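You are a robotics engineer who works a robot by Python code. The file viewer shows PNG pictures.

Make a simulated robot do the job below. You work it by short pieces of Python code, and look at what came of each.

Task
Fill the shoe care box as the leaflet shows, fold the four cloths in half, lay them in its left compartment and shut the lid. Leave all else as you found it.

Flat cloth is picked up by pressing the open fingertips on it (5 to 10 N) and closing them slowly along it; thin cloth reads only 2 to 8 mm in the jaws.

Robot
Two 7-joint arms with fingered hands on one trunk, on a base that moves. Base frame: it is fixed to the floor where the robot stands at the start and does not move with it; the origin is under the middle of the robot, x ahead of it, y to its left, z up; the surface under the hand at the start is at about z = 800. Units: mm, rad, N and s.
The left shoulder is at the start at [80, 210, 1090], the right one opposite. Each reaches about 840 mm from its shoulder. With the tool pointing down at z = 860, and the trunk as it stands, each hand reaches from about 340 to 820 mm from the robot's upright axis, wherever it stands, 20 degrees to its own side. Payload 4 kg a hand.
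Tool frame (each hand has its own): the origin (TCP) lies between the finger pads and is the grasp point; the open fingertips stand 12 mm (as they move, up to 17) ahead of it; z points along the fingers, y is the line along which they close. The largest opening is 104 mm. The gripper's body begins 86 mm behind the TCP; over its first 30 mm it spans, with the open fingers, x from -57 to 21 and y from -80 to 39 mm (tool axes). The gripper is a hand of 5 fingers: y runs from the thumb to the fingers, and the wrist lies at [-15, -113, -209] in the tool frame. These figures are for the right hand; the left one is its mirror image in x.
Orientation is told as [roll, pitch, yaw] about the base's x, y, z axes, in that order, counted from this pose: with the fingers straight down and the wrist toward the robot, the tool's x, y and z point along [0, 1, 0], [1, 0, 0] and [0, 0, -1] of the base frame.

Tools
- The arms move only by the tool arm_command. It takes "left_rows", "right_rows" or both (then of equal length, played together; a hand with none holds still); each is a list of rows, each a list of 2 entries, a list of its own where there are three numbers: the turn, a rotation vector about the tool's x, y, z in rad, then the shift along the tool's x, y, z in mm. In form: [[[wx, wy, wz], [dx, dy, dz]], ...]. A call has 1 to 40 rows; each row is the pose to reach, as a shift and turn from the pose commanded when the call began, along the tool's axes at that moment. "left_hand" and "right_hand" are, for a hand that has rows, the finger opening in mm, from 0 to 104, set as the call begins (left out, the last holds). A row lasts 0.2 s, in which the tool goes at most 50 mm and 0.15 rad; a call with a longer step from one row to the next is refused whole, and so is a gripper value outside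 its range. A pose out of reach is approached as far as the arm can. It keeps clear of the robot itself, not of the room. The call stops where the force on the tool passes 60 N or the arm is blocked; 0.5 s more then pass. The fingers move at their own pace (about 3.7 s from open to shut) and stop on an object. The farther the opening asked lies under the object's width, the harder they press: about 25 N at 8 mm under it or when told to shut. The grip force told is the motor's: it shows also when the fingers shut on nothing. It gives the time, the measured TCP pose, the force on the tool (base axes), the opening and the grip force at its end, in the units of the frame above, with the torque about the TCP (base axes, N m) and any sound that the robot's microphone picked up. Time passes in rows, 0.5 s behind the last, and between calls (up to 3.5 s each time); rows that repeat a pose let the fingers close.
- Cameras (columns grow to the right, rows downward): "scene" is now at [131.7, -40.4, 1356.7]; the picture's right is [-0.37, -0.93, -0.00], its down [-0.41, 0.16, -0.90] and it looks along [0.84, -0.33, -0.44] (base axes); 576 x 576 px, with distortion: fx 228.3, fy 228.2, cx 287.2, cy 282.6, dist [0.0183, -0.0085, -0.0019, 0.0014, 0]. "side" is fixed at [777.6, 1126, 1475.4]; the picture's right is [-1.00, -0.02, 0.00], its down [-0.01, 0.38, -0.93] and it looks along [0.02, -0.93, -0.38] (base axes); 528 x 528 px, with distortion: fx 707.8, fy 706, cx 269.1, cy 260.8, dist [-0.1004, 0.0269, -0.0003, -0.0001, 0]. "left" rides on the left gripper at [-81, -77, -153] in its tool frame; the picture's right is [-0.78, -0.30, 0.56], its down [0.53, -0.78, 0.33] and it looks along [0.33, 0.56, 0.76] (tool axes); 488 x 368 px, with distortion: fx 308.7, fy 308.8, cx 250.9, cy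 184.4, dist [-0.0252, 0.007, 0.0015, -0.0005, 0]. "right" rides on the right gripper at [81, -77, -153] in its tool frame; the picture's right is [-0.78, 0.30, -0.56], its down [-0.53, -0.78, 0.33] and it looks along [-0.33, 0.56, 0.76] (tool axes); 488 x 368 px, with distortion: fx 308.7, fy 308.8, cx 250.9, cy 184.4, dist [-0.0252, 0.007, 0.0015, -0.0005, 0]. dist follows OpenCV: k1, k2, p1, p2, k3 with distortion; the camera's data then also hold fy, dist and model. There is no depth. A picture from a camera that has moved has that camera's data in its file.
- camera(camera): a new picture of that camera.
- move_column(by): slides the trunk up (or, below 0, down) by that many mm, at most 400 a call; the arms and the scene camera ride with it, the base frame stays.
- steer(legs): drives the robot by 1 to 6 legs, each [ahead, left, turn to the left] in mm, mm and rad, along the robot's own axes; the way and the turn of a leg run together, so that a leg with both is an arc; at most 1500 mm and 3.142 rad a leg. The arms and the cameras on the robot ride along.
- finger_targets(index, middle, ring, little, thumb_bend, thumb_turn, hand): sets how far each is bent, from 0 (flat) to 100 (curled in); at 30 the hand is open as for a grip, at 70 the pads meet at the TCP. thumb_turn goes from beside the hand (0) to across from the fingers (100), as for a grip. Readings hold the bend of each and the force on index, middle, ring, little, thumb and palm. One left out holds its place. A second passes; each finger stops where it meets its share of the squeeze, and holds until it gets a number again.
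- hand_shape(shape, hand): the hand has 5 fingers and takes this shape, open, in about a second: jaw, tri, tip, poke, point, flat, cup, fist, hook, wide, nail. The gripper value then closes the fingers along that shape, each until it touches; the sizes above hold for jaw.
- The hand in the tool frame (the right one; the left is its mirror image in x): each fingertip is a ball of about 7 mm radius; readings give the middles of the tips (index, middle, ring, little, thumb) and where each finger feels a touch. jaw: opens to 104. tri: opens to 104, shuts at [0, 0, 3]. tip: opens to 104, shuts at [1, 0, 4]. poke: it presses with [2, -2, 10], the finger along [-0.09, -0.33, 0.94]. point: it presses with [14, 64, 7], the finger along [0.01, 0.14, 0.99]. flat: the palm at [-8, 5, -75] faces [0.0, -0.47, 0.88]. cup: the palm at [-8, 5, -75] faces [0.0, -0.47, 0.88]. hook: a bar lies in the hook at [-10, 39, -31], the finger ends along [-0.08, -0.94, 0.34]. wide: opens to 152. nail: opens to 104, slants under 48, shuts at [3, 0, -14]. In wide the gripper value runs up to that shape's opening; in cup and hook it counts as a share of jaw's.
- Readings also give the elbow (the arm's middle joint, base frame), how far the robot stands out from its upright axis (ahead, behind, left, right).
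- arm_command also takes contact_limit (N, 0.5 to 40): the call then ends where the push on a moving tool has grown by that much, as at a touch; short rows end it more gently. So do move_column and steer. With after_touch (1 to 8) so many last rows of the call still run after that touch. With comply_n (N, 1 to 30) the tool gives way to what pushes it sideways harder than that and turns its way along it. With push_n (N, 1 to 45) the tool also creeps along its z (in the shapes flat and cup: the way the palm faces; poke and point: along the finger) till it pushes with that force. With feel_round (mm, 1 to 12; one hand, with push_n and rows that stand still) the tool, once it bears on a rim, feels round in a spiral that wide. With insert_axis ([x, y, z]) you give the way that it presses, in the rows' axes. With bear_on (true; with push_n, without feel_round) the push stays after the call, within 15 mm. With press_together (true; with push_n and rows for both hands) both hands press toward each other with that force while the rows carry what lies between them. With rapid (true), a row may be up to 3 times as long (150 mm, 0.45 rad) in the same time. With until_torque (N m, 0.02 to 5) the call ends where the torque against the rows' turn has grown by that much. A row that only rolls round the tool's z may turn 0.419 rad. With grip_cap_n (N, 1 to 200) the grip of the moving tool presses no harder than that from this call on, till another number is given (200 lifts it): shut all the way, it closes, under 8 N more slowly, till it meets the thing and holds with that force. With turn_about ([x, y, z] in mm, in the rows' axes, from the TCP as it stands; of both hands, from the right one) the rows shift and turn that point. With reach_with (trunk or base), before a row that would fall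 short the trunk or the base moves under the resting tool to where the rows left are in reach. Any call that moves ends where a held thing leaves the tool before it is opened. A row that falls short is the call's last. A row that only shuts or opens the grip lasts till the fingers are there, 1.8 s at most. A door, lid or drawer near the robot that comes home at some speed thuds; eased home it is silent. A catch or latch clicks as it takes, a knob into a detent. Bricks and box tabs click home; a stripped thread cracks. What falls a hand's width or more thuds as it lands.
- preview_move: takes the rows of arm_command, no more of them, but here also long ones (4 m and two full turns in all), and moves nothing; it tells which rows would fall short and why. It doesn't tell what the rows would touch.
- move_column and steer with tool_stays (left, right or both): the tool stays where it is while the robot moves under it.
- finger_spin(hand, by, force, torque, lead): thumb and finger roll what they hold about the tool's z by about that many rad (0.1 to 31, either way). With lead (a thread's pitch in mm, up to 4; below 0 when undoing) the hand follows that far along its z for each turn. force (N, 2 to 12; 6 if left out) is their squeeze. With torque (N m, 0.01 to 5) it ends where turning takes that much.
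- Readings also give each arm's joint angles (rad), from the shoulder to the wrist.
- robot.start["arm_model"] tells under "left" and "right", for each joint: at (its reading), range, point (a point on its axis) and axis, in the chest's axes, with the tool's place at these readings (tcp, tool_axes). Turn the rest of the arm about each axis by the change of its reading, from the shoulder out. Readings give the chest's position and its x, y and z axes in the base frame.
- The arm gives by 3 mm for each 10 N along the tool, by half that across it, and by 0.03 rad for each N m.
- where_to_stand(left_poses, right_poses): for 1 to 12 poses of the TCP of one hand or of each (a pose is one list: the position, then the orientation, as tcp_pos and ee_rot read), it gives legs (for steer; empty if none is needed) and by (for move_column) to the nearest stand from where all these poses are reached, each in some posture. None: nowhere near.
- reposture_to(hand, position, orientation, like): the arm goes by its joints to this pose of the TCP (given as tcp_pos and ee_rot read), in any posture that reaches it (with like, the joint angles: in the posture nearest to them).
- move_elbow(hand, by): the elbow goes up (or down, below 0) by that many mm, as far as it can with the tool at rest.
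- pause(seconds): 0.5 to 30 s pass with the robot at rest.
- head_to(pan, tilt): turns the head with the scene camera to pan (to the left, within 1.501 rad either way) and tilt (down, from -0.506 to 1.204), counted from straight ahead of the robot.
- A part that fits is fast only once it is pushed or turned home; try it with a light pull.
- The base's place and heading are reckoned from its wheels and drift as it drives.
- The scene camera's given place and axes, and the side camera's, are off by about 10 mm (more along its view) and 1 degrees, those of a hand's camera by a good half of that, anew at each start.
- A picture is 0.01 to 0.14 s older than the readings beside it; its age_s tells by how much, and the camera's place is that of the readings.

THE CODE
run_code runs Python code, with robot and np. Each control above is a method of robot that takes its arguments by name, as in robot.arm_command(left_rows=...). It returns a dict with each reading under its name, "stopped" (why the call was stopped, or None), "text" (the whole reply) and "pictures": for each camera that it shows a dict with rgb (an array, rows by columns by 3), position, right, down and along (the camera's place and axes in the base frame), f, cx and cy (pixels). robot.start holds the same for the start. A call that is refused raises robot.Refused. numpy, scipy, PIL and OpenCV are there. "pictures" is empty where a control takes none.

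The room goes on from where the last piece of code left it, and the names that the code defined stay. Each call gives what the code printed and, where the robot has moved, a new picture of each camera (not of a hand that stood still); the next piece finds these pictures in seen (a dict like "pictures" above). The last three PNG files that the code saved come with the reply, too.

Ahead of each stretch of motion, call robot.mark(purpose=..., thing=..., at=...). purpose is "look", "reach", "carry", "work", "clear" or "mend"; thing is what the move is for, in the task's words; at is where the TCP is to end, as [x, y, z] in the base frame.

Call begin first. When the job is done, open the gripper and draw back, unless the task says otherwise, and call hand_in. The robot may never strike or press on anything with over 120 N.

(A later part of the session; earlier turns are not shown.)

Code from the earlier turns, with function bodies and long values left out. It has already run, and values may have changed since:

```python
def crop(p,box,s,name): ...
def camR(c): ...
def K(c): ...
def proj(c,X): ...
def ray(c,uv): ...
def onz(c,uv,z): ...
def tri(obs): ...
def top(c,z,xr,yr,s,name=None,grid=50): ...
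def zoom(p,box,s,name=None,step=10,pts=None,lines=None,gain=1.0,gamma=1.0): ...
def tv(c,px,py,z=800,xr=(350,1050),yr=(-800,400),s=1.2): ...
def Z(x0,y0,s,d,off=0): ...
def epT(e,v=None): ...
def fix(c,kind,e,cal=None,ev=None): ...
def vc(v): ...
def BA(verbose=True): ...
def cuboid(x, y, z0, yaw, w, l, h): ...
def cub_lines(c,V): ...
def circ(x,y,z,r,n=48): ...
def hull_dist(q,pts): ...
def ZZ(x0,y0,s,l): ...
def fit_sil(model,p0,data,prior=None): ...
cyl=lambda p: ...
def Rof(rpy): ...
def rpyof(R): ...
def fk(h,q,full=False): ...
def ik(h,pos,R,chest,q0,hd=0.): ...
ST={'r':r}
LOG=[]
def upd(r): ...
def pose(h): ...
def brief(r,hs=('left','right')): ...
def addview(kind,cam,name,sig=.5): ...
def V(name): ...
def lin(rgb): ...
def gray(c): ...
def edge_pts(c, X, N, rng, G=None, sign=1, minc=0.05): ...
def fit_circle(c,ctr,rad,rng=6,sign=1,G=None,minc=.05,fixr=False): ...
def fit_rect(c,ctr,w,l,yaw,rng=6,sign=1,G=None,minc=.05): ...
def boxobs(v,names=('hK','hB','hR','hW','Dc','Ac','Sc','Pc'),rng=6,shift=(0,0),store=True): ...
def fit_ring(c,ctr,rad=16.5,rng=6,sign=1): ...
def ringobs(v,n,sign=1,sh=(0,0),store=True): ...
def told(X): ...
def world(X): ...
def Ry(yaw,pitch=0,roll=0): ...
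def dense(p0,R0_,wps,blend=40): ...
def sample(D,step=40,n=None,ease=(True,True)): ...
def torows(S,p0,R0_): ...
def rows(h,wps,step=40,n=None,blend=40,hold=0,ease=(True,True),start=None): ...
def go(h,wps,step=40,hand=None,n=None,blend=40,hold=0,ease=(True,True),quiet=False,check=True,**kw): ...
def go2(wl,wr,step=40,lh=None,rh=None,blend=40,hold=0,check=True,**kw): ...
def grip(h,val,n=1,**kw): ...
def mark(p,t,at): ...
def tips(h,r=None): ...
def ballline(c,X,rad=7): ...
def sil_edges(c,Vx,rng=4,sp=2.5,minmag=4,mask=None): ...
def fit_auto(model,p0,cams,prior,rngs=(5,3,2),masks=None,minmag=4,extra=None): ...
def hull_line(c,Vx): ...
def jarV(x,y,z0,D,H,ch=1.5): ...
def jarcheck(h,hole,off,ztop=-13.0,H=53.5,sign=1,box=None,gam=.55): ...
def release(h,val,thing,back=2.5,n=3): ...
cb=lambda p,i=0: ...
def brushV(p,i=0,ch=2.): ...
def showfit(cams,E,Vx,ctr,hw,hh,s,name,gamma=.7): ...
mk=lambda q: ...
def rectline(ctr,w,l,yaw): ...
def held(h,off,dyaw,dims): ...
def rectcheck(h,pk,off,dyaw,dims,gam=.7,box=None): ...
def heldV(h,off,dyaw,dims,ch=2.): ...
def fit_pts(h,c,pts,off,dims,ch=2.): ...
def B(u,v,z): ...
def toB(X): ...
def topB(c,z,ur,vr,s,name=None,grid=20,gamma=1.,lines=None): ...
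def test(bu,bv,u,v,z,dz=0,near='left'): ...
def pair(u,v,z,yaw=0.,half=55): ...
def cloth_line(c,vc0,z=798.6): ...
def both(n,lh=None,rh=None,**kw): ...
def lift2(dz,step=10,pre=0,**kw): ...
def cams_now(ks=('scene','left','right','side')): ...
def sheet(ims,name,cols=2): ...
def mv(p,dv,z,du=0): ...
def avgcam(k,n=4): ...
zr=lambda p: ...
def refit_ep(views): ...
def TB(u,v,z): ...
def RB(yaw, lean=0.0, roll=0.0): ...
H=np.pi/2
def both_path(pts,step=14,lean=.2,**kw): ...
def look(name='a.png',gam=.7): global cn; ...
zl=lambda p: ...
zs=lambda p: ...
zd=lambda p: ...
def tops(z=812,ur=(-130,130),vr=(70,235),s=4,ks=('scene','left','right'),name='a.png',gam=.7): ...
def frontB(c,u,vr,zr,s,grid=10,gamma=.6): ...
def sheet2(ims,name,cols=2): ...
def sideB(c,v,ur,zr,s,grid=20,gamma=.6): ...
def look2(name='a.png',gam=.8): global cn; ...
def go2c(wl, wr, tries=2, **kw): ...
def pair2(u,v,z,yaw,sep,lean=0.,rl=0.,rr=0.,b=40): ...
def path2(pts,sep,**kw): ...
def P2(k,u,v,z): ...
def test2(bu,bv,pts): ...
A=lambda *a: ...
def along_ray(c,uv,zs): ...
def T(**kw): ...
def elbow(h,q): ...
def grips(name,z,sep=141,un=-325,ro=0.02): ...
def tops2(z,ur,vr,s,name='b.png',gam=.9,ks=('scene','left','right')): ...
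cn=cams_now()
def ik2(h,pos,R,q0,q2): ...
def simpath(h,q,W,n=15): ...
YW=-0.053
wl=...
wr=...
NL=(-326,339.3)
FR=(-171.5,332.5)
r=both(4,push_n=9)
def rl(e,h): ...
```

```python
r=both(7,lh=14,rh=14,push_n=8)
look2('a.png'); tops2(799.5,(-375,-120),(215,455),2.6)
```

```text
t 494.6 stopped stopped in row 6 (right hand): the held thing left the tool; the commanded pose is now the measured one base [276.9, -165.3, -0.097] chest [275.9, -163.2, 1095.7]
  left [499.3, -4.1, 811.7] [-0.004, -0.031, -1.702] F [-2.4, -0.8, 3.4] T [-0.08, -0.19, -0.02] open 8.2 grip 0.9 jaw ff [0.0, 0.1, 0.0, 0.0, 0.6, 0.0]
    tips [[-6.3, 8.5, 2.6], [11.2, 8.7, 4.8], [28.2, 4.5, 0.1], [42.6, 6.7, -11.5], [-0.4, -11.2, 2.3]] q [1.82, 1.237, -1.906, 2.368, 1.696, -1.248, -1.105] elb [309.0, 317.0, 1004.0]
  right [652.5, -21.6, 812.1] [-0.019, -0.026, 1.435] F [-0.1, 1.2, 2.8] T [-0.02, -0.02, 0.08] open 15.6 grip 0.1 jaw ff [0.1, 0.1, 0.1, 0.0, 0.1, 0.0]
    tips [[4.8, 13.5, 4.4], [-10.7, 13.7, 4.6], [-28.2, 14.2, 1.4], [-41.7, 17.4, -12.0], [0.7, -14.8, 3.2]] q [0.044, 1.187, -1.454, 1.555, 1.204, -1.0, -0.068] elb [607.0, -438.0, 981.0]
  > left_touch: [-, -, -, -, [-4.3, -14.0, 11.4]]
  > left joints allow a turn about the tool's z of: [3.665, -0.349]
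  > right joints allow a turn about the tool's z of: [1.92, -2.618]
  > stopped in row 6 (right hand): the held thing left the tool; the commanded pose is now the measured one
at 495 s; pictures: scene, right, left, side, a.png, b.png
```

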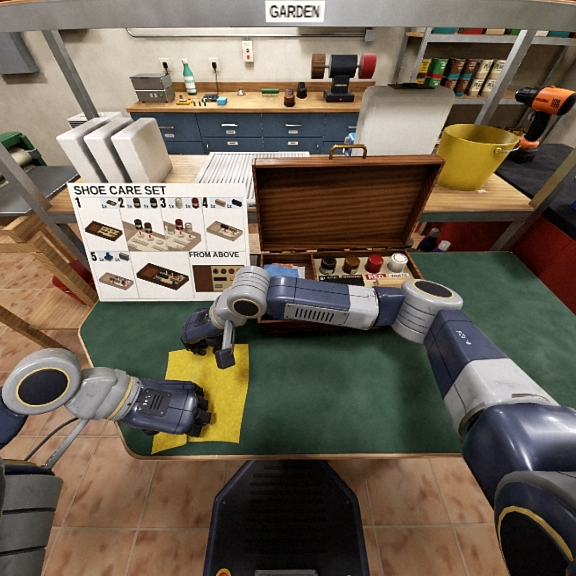

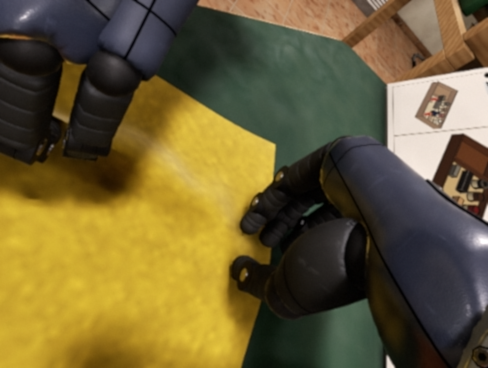

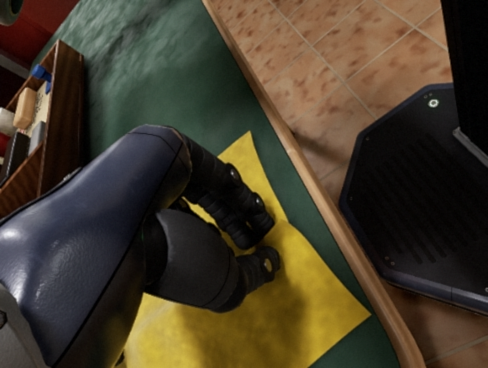

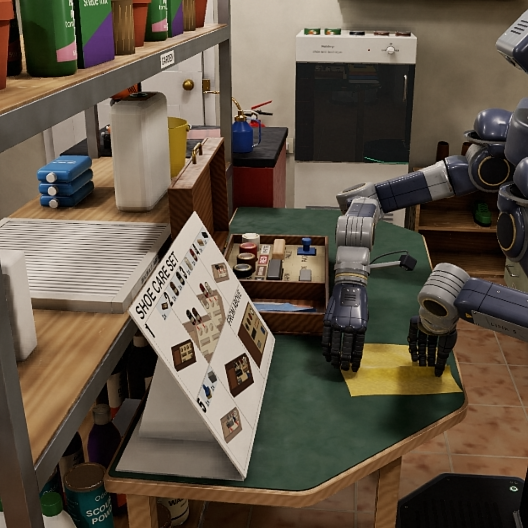

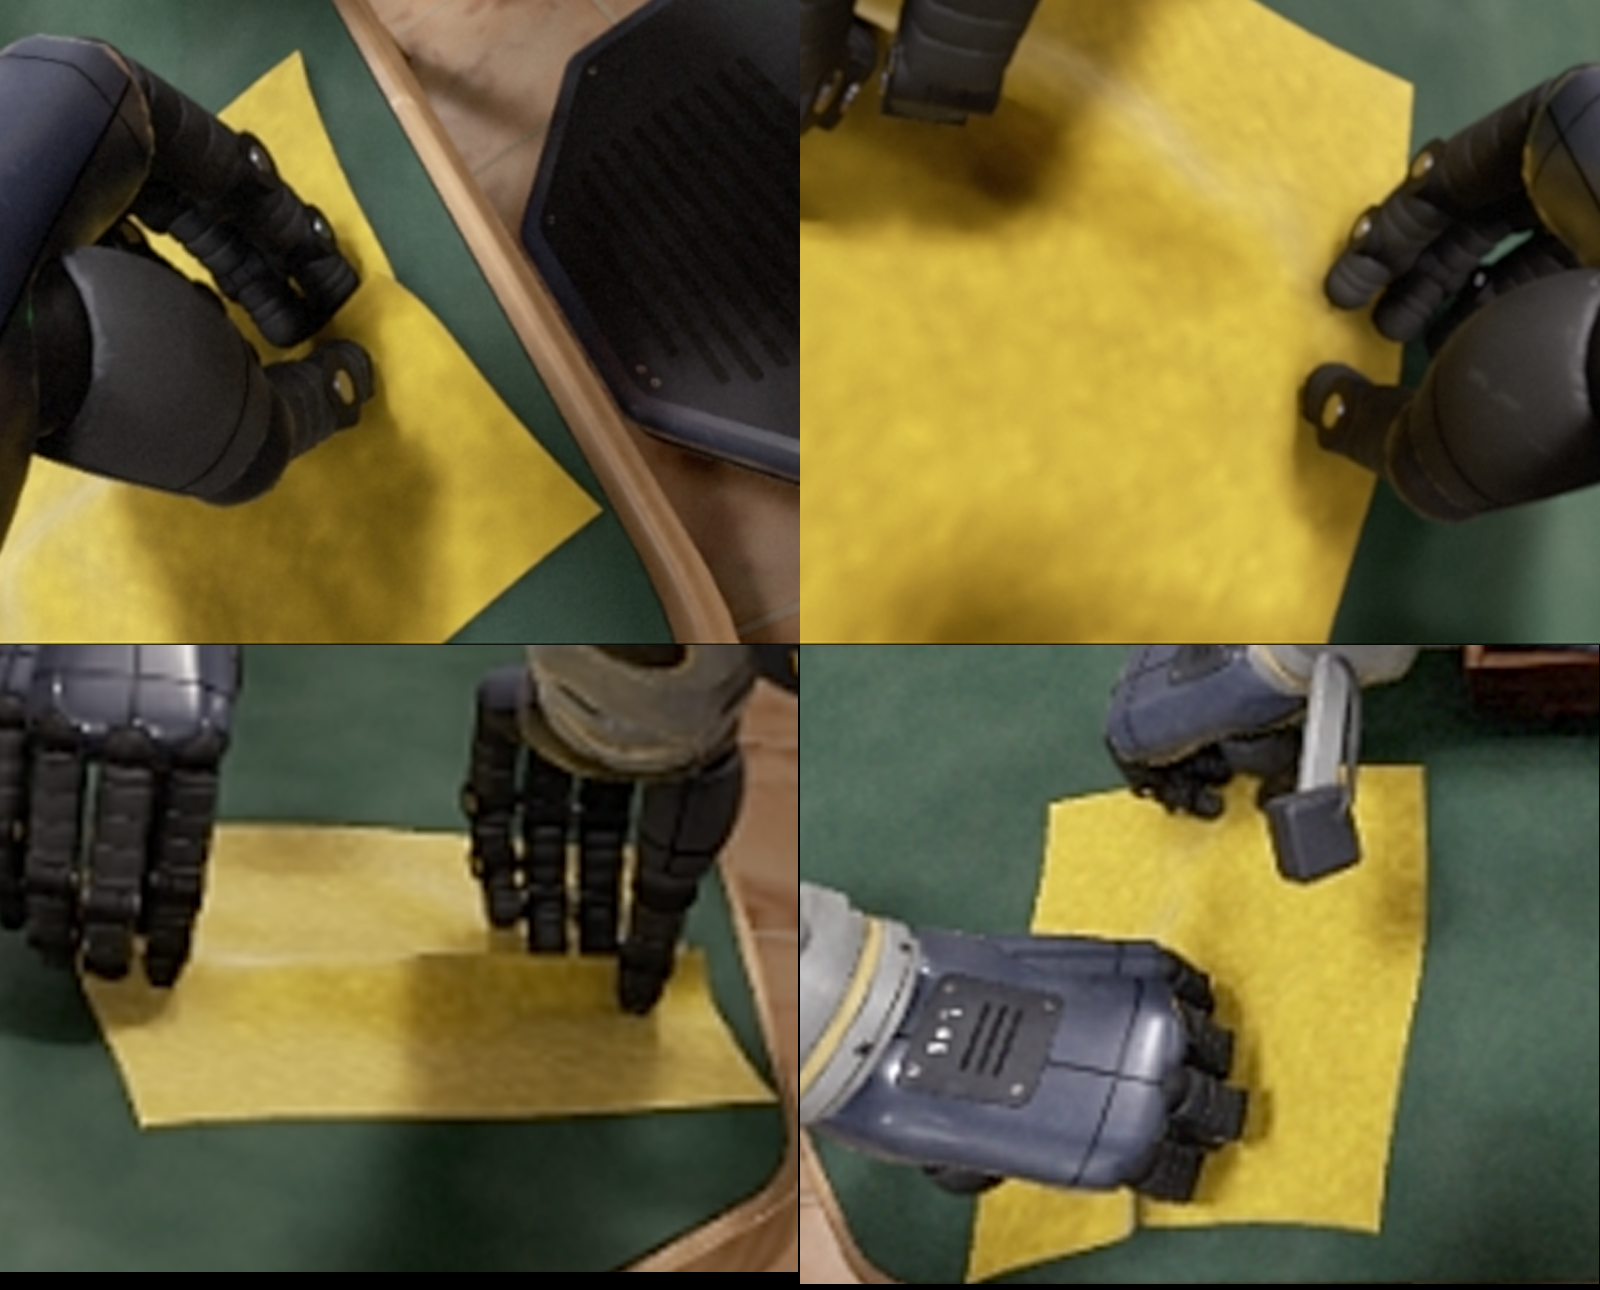

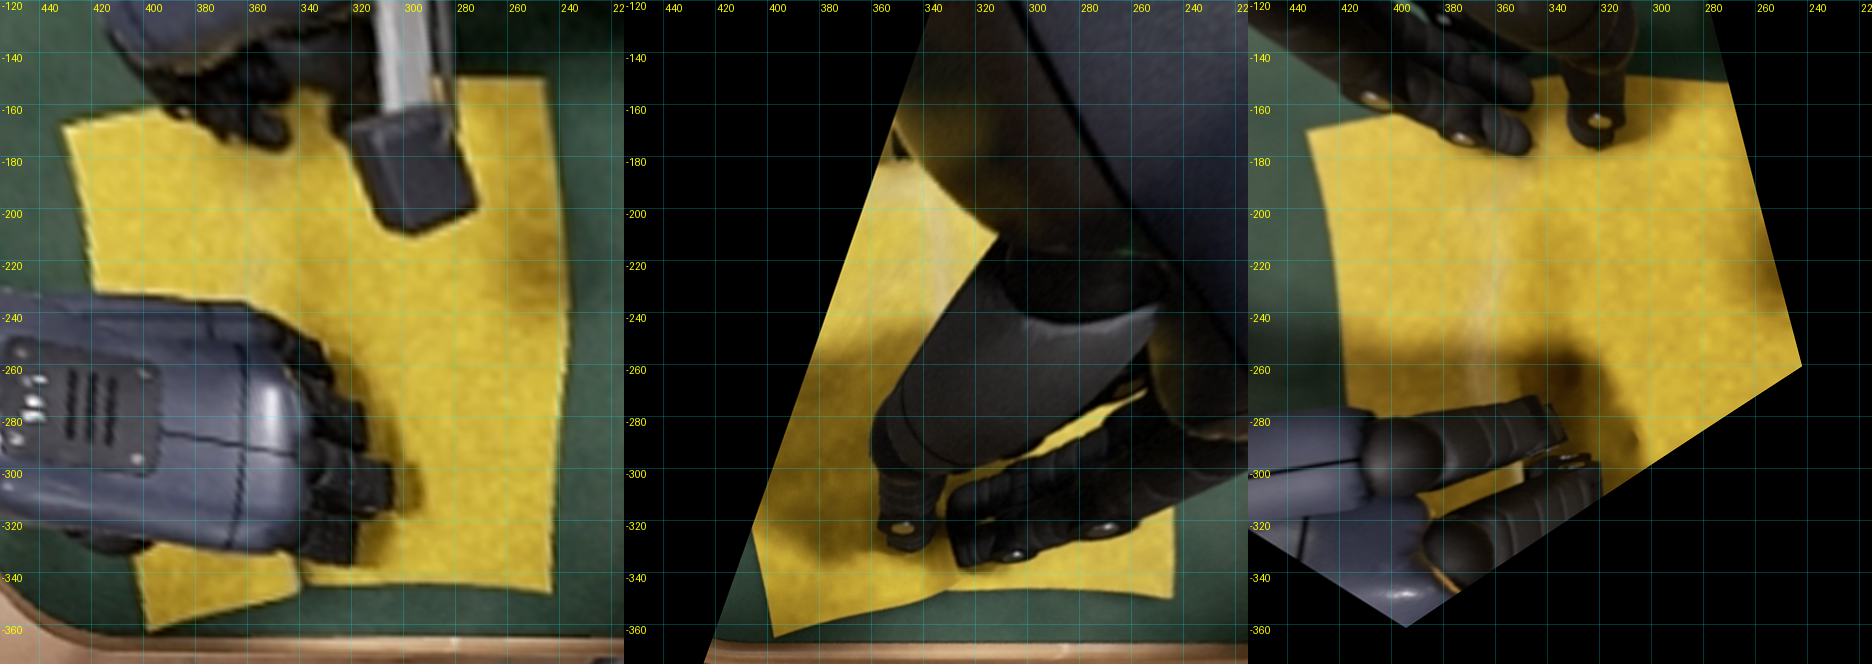

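```python
r=ST['r']; print([k for k in r if 'left' in k])
k=[k for k in r if k.startswith('left') and 'bend' in k.lower() or k.startswith('left') and 'fingers' in k]; print(k)
for e in LOG[-40:]:
    if 'left_tcp_pos' in e: print(e['clock'],[e[x] for x in k],[t[1] for t in e['left_fingertips']],e['left_fingertips'][0][2])
sheet2([zoom(cn['left'],(215,190,335,310),7,step=0,gamma=.7),zoom(cn['side'],(390,340,470,420),10.5,step=0,gamma=.8)],'a.png')
```

```text
['left_tcp_pos', 'left_ee_rot', 'left_wrist_force', 'left_mean force', 'left_ft_torque', 'left_opening', 'left_grasp_force', 'left_shape', 'left_bend', 'left_finger forces', 'left_fingertips', 'left_touch', 'left_joint angles', 'left_elbow', "left joints allow a turn about the tool's z of", 'trunk travel left (down, up)']
['left_bend']
410.9 [[52.0, 52.0, 53.0, 52.0, 52.0, 100.0]] [30.5, 30.9, 30.4, 31.8, -31.3] 4.6
414.2 [[31.0, 30.0, 32.0, 31.0, 38.0, 98.0]] [56.9, 59.4, 56.6, 55.9, -57.1] 3.3
416.5 [[31.0, 32.0, 32.0, 31.0, 39.0, 98.0]] [56.9, 56.5, 56.6, 55.9, -47.8] 3.3
422.8 [[54.0, 54.0, 54.0, 54.0, 55.0, 100.0]] [27.9, 26.5, 27.5, 30.1, -28.1] 3.6
423.9 [[54.0, 54.0, 54.0, 54.0, 55.0, 100.0]] [27.9, 26.5, 27.5, 30.1, -28.1] 3.6
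424.8 [[54.0, 54.0, 54.0, 54.0, 55.0, 100.0]] [27.0, 26.5, 27.5, 30.1, -28.7] 3.8
426.9 [[69.0, 66.0, 69.0, 69.0, 64.0, 100.0]] [11.1, 12.3, 8.6, 10.5, -11.7] 3.1
429.8 [[35.0, 36.0, 35.0, 35.0, 35.0, 98.0]] [53.3, 51.1, 52.9, 52.9, -53.3] 4.2
432.5 [[59.0, 59.0, 59.0, 59.0, 58.0, 100.0]] [20.7, 20.9, 22.3, 23.7, -21.1] 4.2
433.5 [[59.0, 59.0, 59.0, 59.0, 58.0, 100.0]] [20.7, 20.9, 22.3, 23.7, -21.1] 4.2
434.3 [[60.0, 59.0, 59.0, 59.0, 58.0, 100.0]] [20.7, 20.9, 22.3, 23.7, -21.1] 4.2
436.3 [[67.0, 65.0, 64.0, 64.0, 66.0, 100.0]] [12.1, 13.8, 15.8, 16.3, -14.2] 3.8
437.3 [[63.0, 65.0, 64.0, 64.0, 65.0, 100.0]] [15.2, 13.8, 15.8, 17.7, -15.2] 5.0
438.3 [[60.0, 60.0, 60.0, 60.0, 61.0, 100.0]] [20.4, 20.0, 21.0, 23.1, -20.7] 3.7
439.4 [[60.0, 60.0, 60.0, 60.0, 61.0, 100.0]] [20.4, 20.0, 21.0, 23.1, -20.7] 3.7
440.3 [[60.0, 60.0, 60.0, 60.0, 61.0, 100.0]] [19.8, 20.0, 21.0, 23.1, -20.7] 4.4
442.0 [[58.0, 60.0, 62.0, 61.0, 58.0, 100.0]] [24.5, 21.0, 18.6, 21.5, -18.0] 2.7
444.8 [[67.0, 68.0, 71.0, 71.0, 68.0, 100.0]] [10.9, 9.2, 5.2, 7.3, -3.3] 4.3
446.3 [[66.0, 68.0, 71.0, 71.0, 69.0, 100.0]] [10.6, 9.5, 1.4, 4.4, -3.9] 5.7
448.4 [[66.0, 68.0, 71.0, 71.0, 69.0, 100.0]] [10.6, 9.5, 1.4, 4.2, -3.9] 5.7
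449.3 [[66.0, 68.0, 71.0, 71.0, 69.0, 100.0]] [10.6, 7.5, 1.4, 4.2, -3.9] 5.7
452.8 [[66.0, 68.0, 71.0, 72.0, 69.0, 100.0]] [10.6, 7.5, 1.1, 3.0, -4.5] 5.7
454.5 [[66.0, 68.0, 71.0, 72.0, 69.0, 100.0]] [10.6, 7.5, 1.1, 3.0, -4.5] 5.7
456.2 [[66.0, 68.0, 71.0, 72.0, 69.0, 100.0]] [10.6, 7.5, 1.1, 3.0, -4.5] 5.7
460.0 [[66.0, 68.0, 71.0, 72.0, 69.0, 100.0]] [10.6, 7.5, 1.1, 3.0, -4.5] 5.7
463.1 [[66.0, 68.0, 71.0, 72.0, 69.0, 100.0]] [10.6, 7.5, 1.1, 3.0, -4.5] 5.7
466.6 [[66.0, 68.0, 71.0, 72.0, 69.0, 100.0]] [10.6, 7.5, 1.8, 3.0, -4.5] 5.7
467.9 [[65.0, 64.0, 64.0, 65.0, 64.0, 100.0]] [13.9, 14.0, 14.8, 16.5, -14.6] 4.5
471.5 [[65.0, 64.0, 64.0, 65.0, 64.0, 100.0]] [13.9, 14.0, 14.8, 16.5, -14.6] 4.5
474.9 [[65.0, 64.0, 64.0, 65.0, 64.0, 100.0]] [13.9, 14.0, 14.8, 16.5, -14.6] 4.5
475.9 [[65.0, 64.0, 64.0, 65.0, 64.0, 100.0]] [13.9, 14.0, 14.8, 16.5, -14.6] 4.5
478.1 [[65.0, 64.0, 64.0, 65.0, 64.0, 100.0]] [13.9, 14.0, 14.8, 16.5, -14.6] 4.5
480.2 [[65.0, 64.0, 64.0, 65.0, 64.0, 100.0]] [13.9, 14.0, 14.8, 16.5, -14.6] 4.5
482.7 [[65.0, 64.0, 64.0, 65.0, 64.0, 100.0]] [13.9, 14.0, 14.8, 16.5, -14.6] 4.5
484.3 [[65.0, 64.0, 64.0, 65.0, 64.0, 100.0]] [13.9, 14.0, 14.8, 16.5, -14.6] 4.5
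485.5 [[65.0, 64.0, 64.0, 65.0, 64.0, 100.0]] [13.9, 14.0, 14.8, 16.5, -14.6] 4.5
489.0 [[52.0, 51.0, 52.0, 51.0, 53.0, 100.0]] [30.9, 31.0, 30.6, 32.8, -32.3] 3.3
490.5 [[52.0, 51.0, 52.0, 51.0, 53.0, 100.0]] [30.9, 31.0, 30.6, 32.8, -32.3] 3.3
491.7 [[52.0, 51.0, 52.0, 51.0, 53.0, 100.0]] [30.9, 31.0, 30.6, 32.8, -31.4] 3.3
494.6 [[69.0, 69.0, 71.0, 71.0, 66.0, 100.0]] [8.5, 8.7, 4.5, 6.7, -11.2] 2.6
at 495 s; pictures: a.png
```

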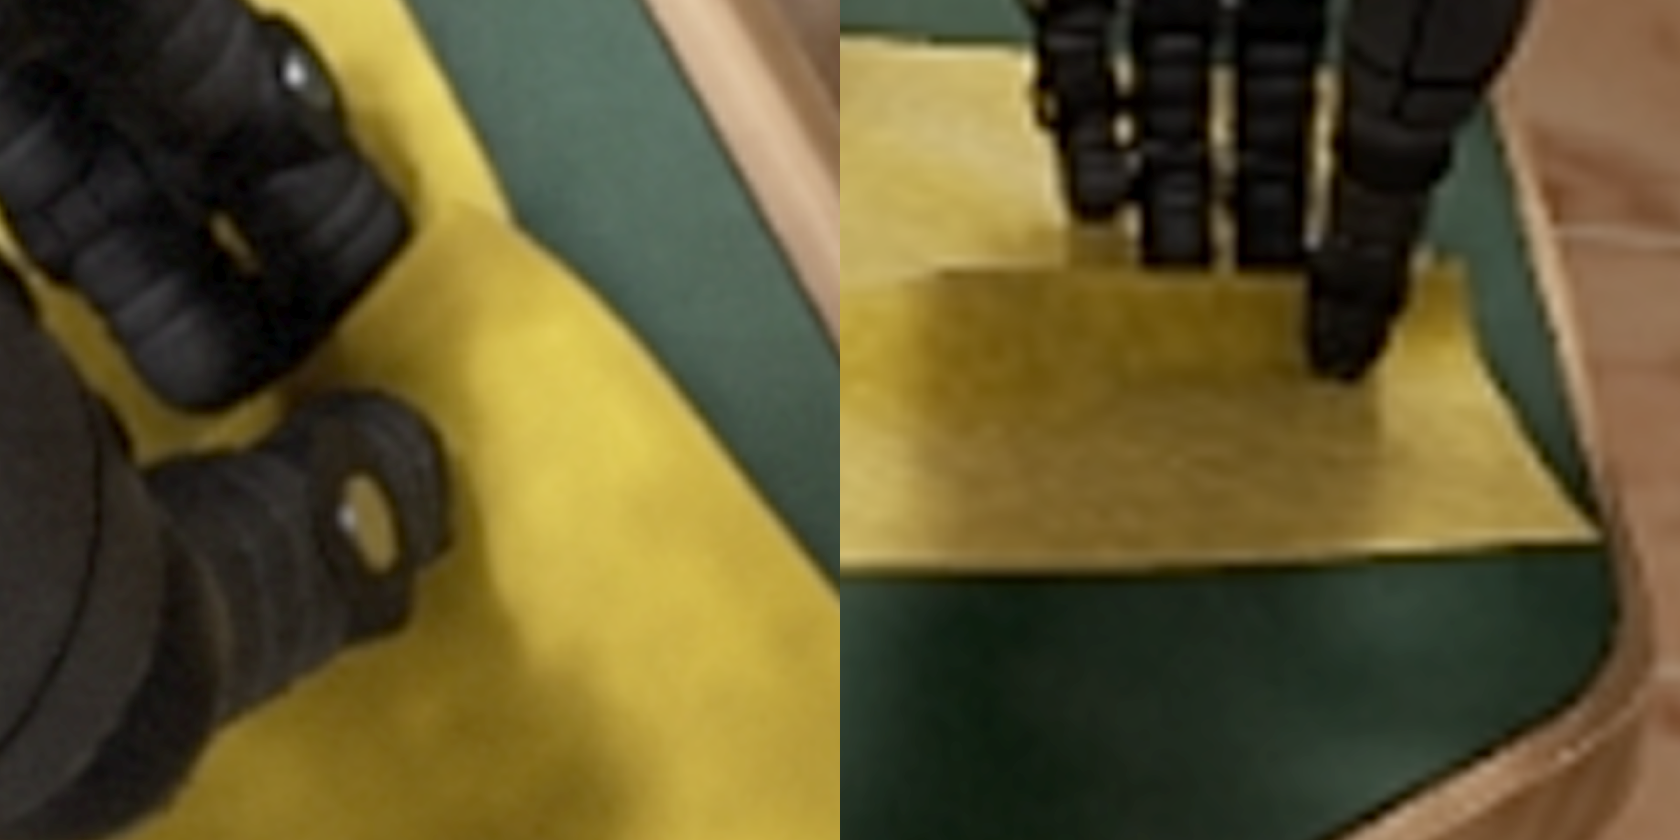

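```python
mark('mend','yellow cloth',pose('left')[0])
r=upd(robot.finger_targets(hand='left',index=46.5,middle=46.5,ring=46.5,little=46.5)); brief(r,('left',)); print(r['left_bend'])
look2('a.png'); tops2(799.5,(-375,-120),(215,455),2.6)
```

```text
t 495.9 stopped None base [276.9, -165.4, -0.097] chest [275.9, -163.2, 1095.9]
  left [499.7, -3.7, 811.6] [-0.002, -0.028, -1.702] F [-1.3, 0.8, 4.1] T [0.0, -0.2, 0.02] open 28.8 grip 1.4 fingers ff [0.1, 0.1, 0.0, 0.1, 2.1, 0.0]
    tips [[-4.6, 32.0, 4.4], [10.8, 34.0, 3.9], [26.9, 28.9, 1.0], [42.3, 39.2, -12.0], [-1.0, -11.2, 1.8]] q [1.82, 1.237, -1.906, 2.368, 1.695, -1.248, -1.103] elb [310.0, 316.0, 1004.0]
  > left_touch: [-, -, -, -, [-4.2, -14.7, 12.2]]
[50.0, 50.0, 53.0, 47.0, 66.0, 100.0]
at 497 s; pictures: scene, left, side, a.png, b.png
```

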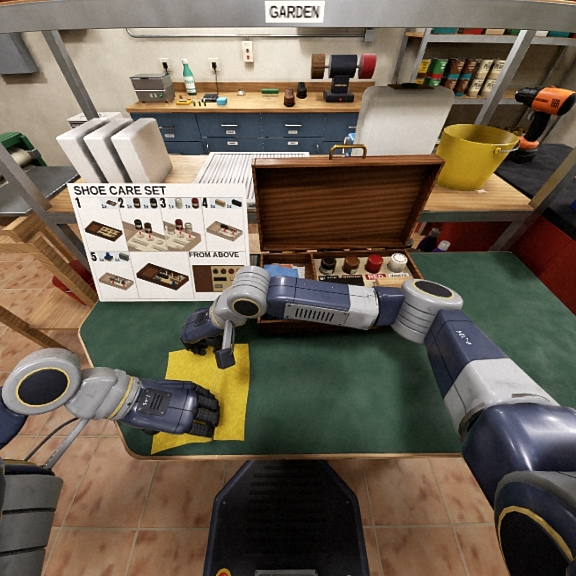

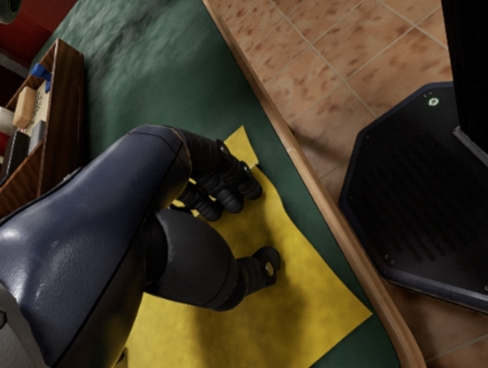

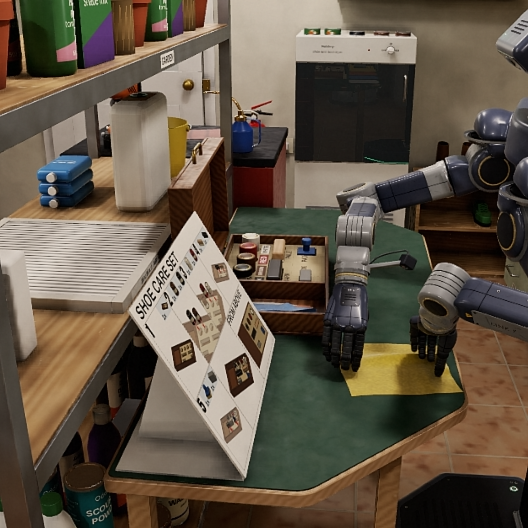

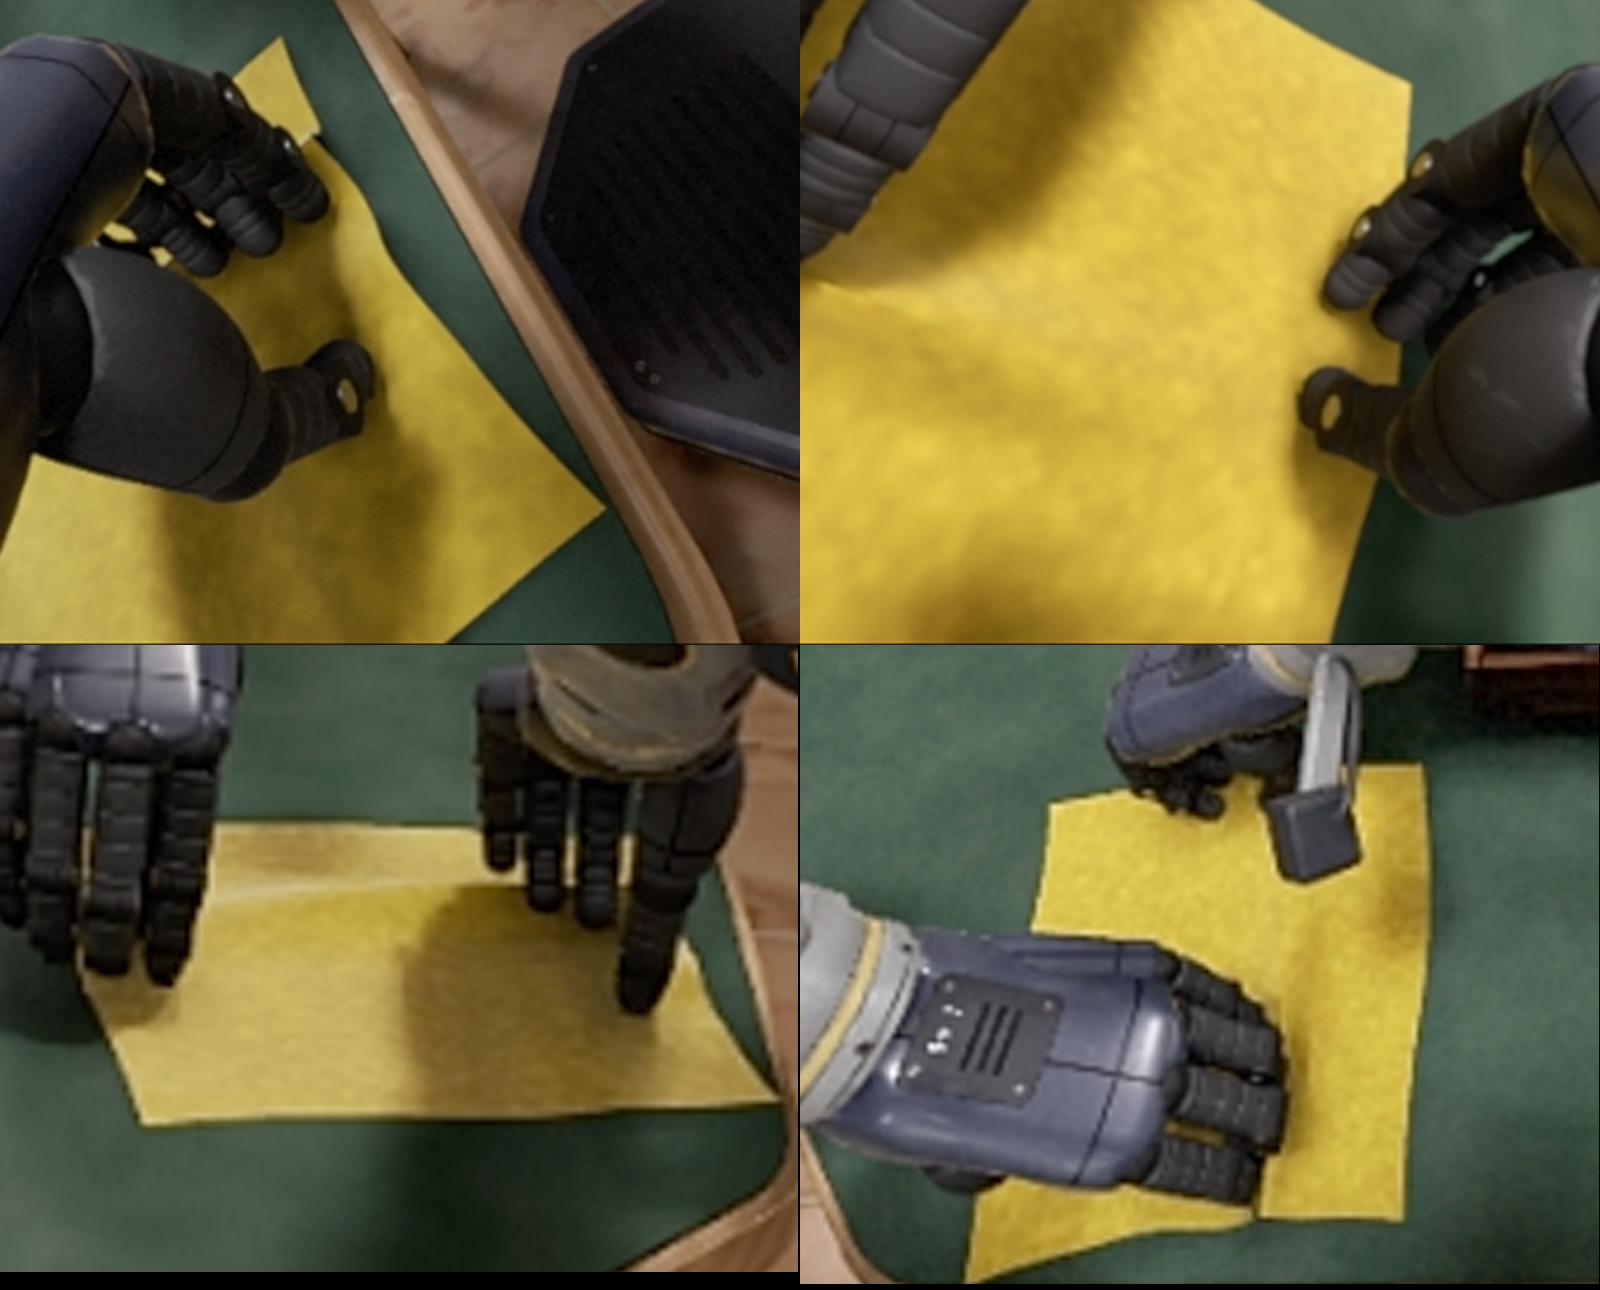

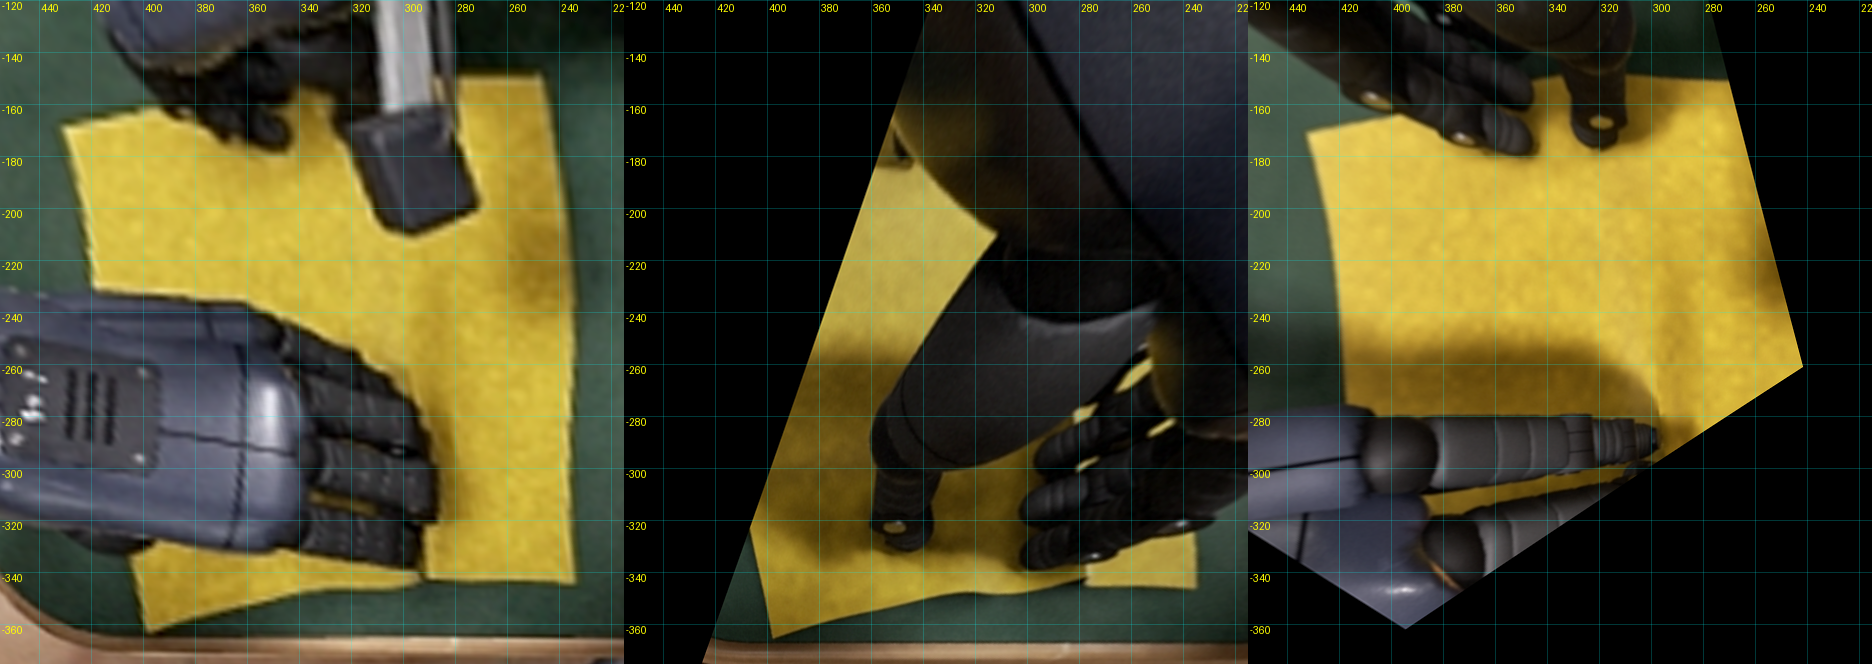

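```python
pl,Rl=pose('left'); pr,Rr=pose('right')
d=TB(0,21,0)-TB(0,0,0); d[2]=-0.8
mark('mend','yellow cloth',pl+d)
dl=Rl.T@d; dr=Rr.T@np.array([0,0,16.])
sl=(0,0,0.1,0.3,0.55,0.78,0.93,1); sr=(0.3,0.75,1,1,1,1,1,1)
dz=Rl.T@np.array([0,0,-0.8]); dh=Rl.T@np.array([d[0],d[1],0])
r=upd(robot.arm_command(left_rows=[[[0,0,0],list(dz+dh*s)] for s in sl],right_rows=[[[0,0,0],list(dr*s)] for s in sr])); brief(r)
look2('a.png'); tops2(799.5,(-375,-120),(215,455),2.6)
```

```text
t 498.5 stopped None base [276.9, -165.4, -0.099] chest [276.2, -163.8, 1095.2]
  left [500.7, 15.7, 810.9] [-0.002, -0.031, -1.702] F [-1.2, -4.9, 5.2] T [0.26, -0.34, -0.04] open 31.8 grip 0.7 fingers ff [0.1, 0.0, 0.0, 0.1, 0.9, 0.0]
    tips [[-5.6, 37.7, 4.2], [10.8, 39.6, 4.1], [26.9, 38.9, -0.5], [42.3, 40.2, -12.4], [0.4, -8.2, 0.8]] q [1.81, 1.47, -1.967, 2.334, 1.876, -1.072, -1.267] elb [311.0, 331.0, 1073.0]
  right [652.9, -22.4, 827.3] [-0.019, -0.026, 1.435] F [0.1, -0.8, 2.9] T [-0.19, -0.07, 0.03] open 14.4 grip 0.0 jaw ff [0.0, 0.0, 0.0, 0.1, 0.0, 0.1]
    tips [[4.8, 13.5, 4.4], [-10.7, 13.7, 4.6], [-28.2, 14.2, 1.4], [-41.7, 17.4, -12.0], [0.7, -14.8, 3.2]] q [0.04, 1.215, -1.429, 1.569, 1.225, -1.03, -0.058] elb [610.0, -437.0, 988.0]
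  > left_touch: [-, -, -, -, [-3.4, -10.1, 11.2]]
  > left joints allow a turn about the tool's z of: [3.491, -0.349]
  > right joints allow a turn about the tool's z of: [3.142, -2.618]
at 499 s; pictures: scene, right, left, side, a.png, b.png
```

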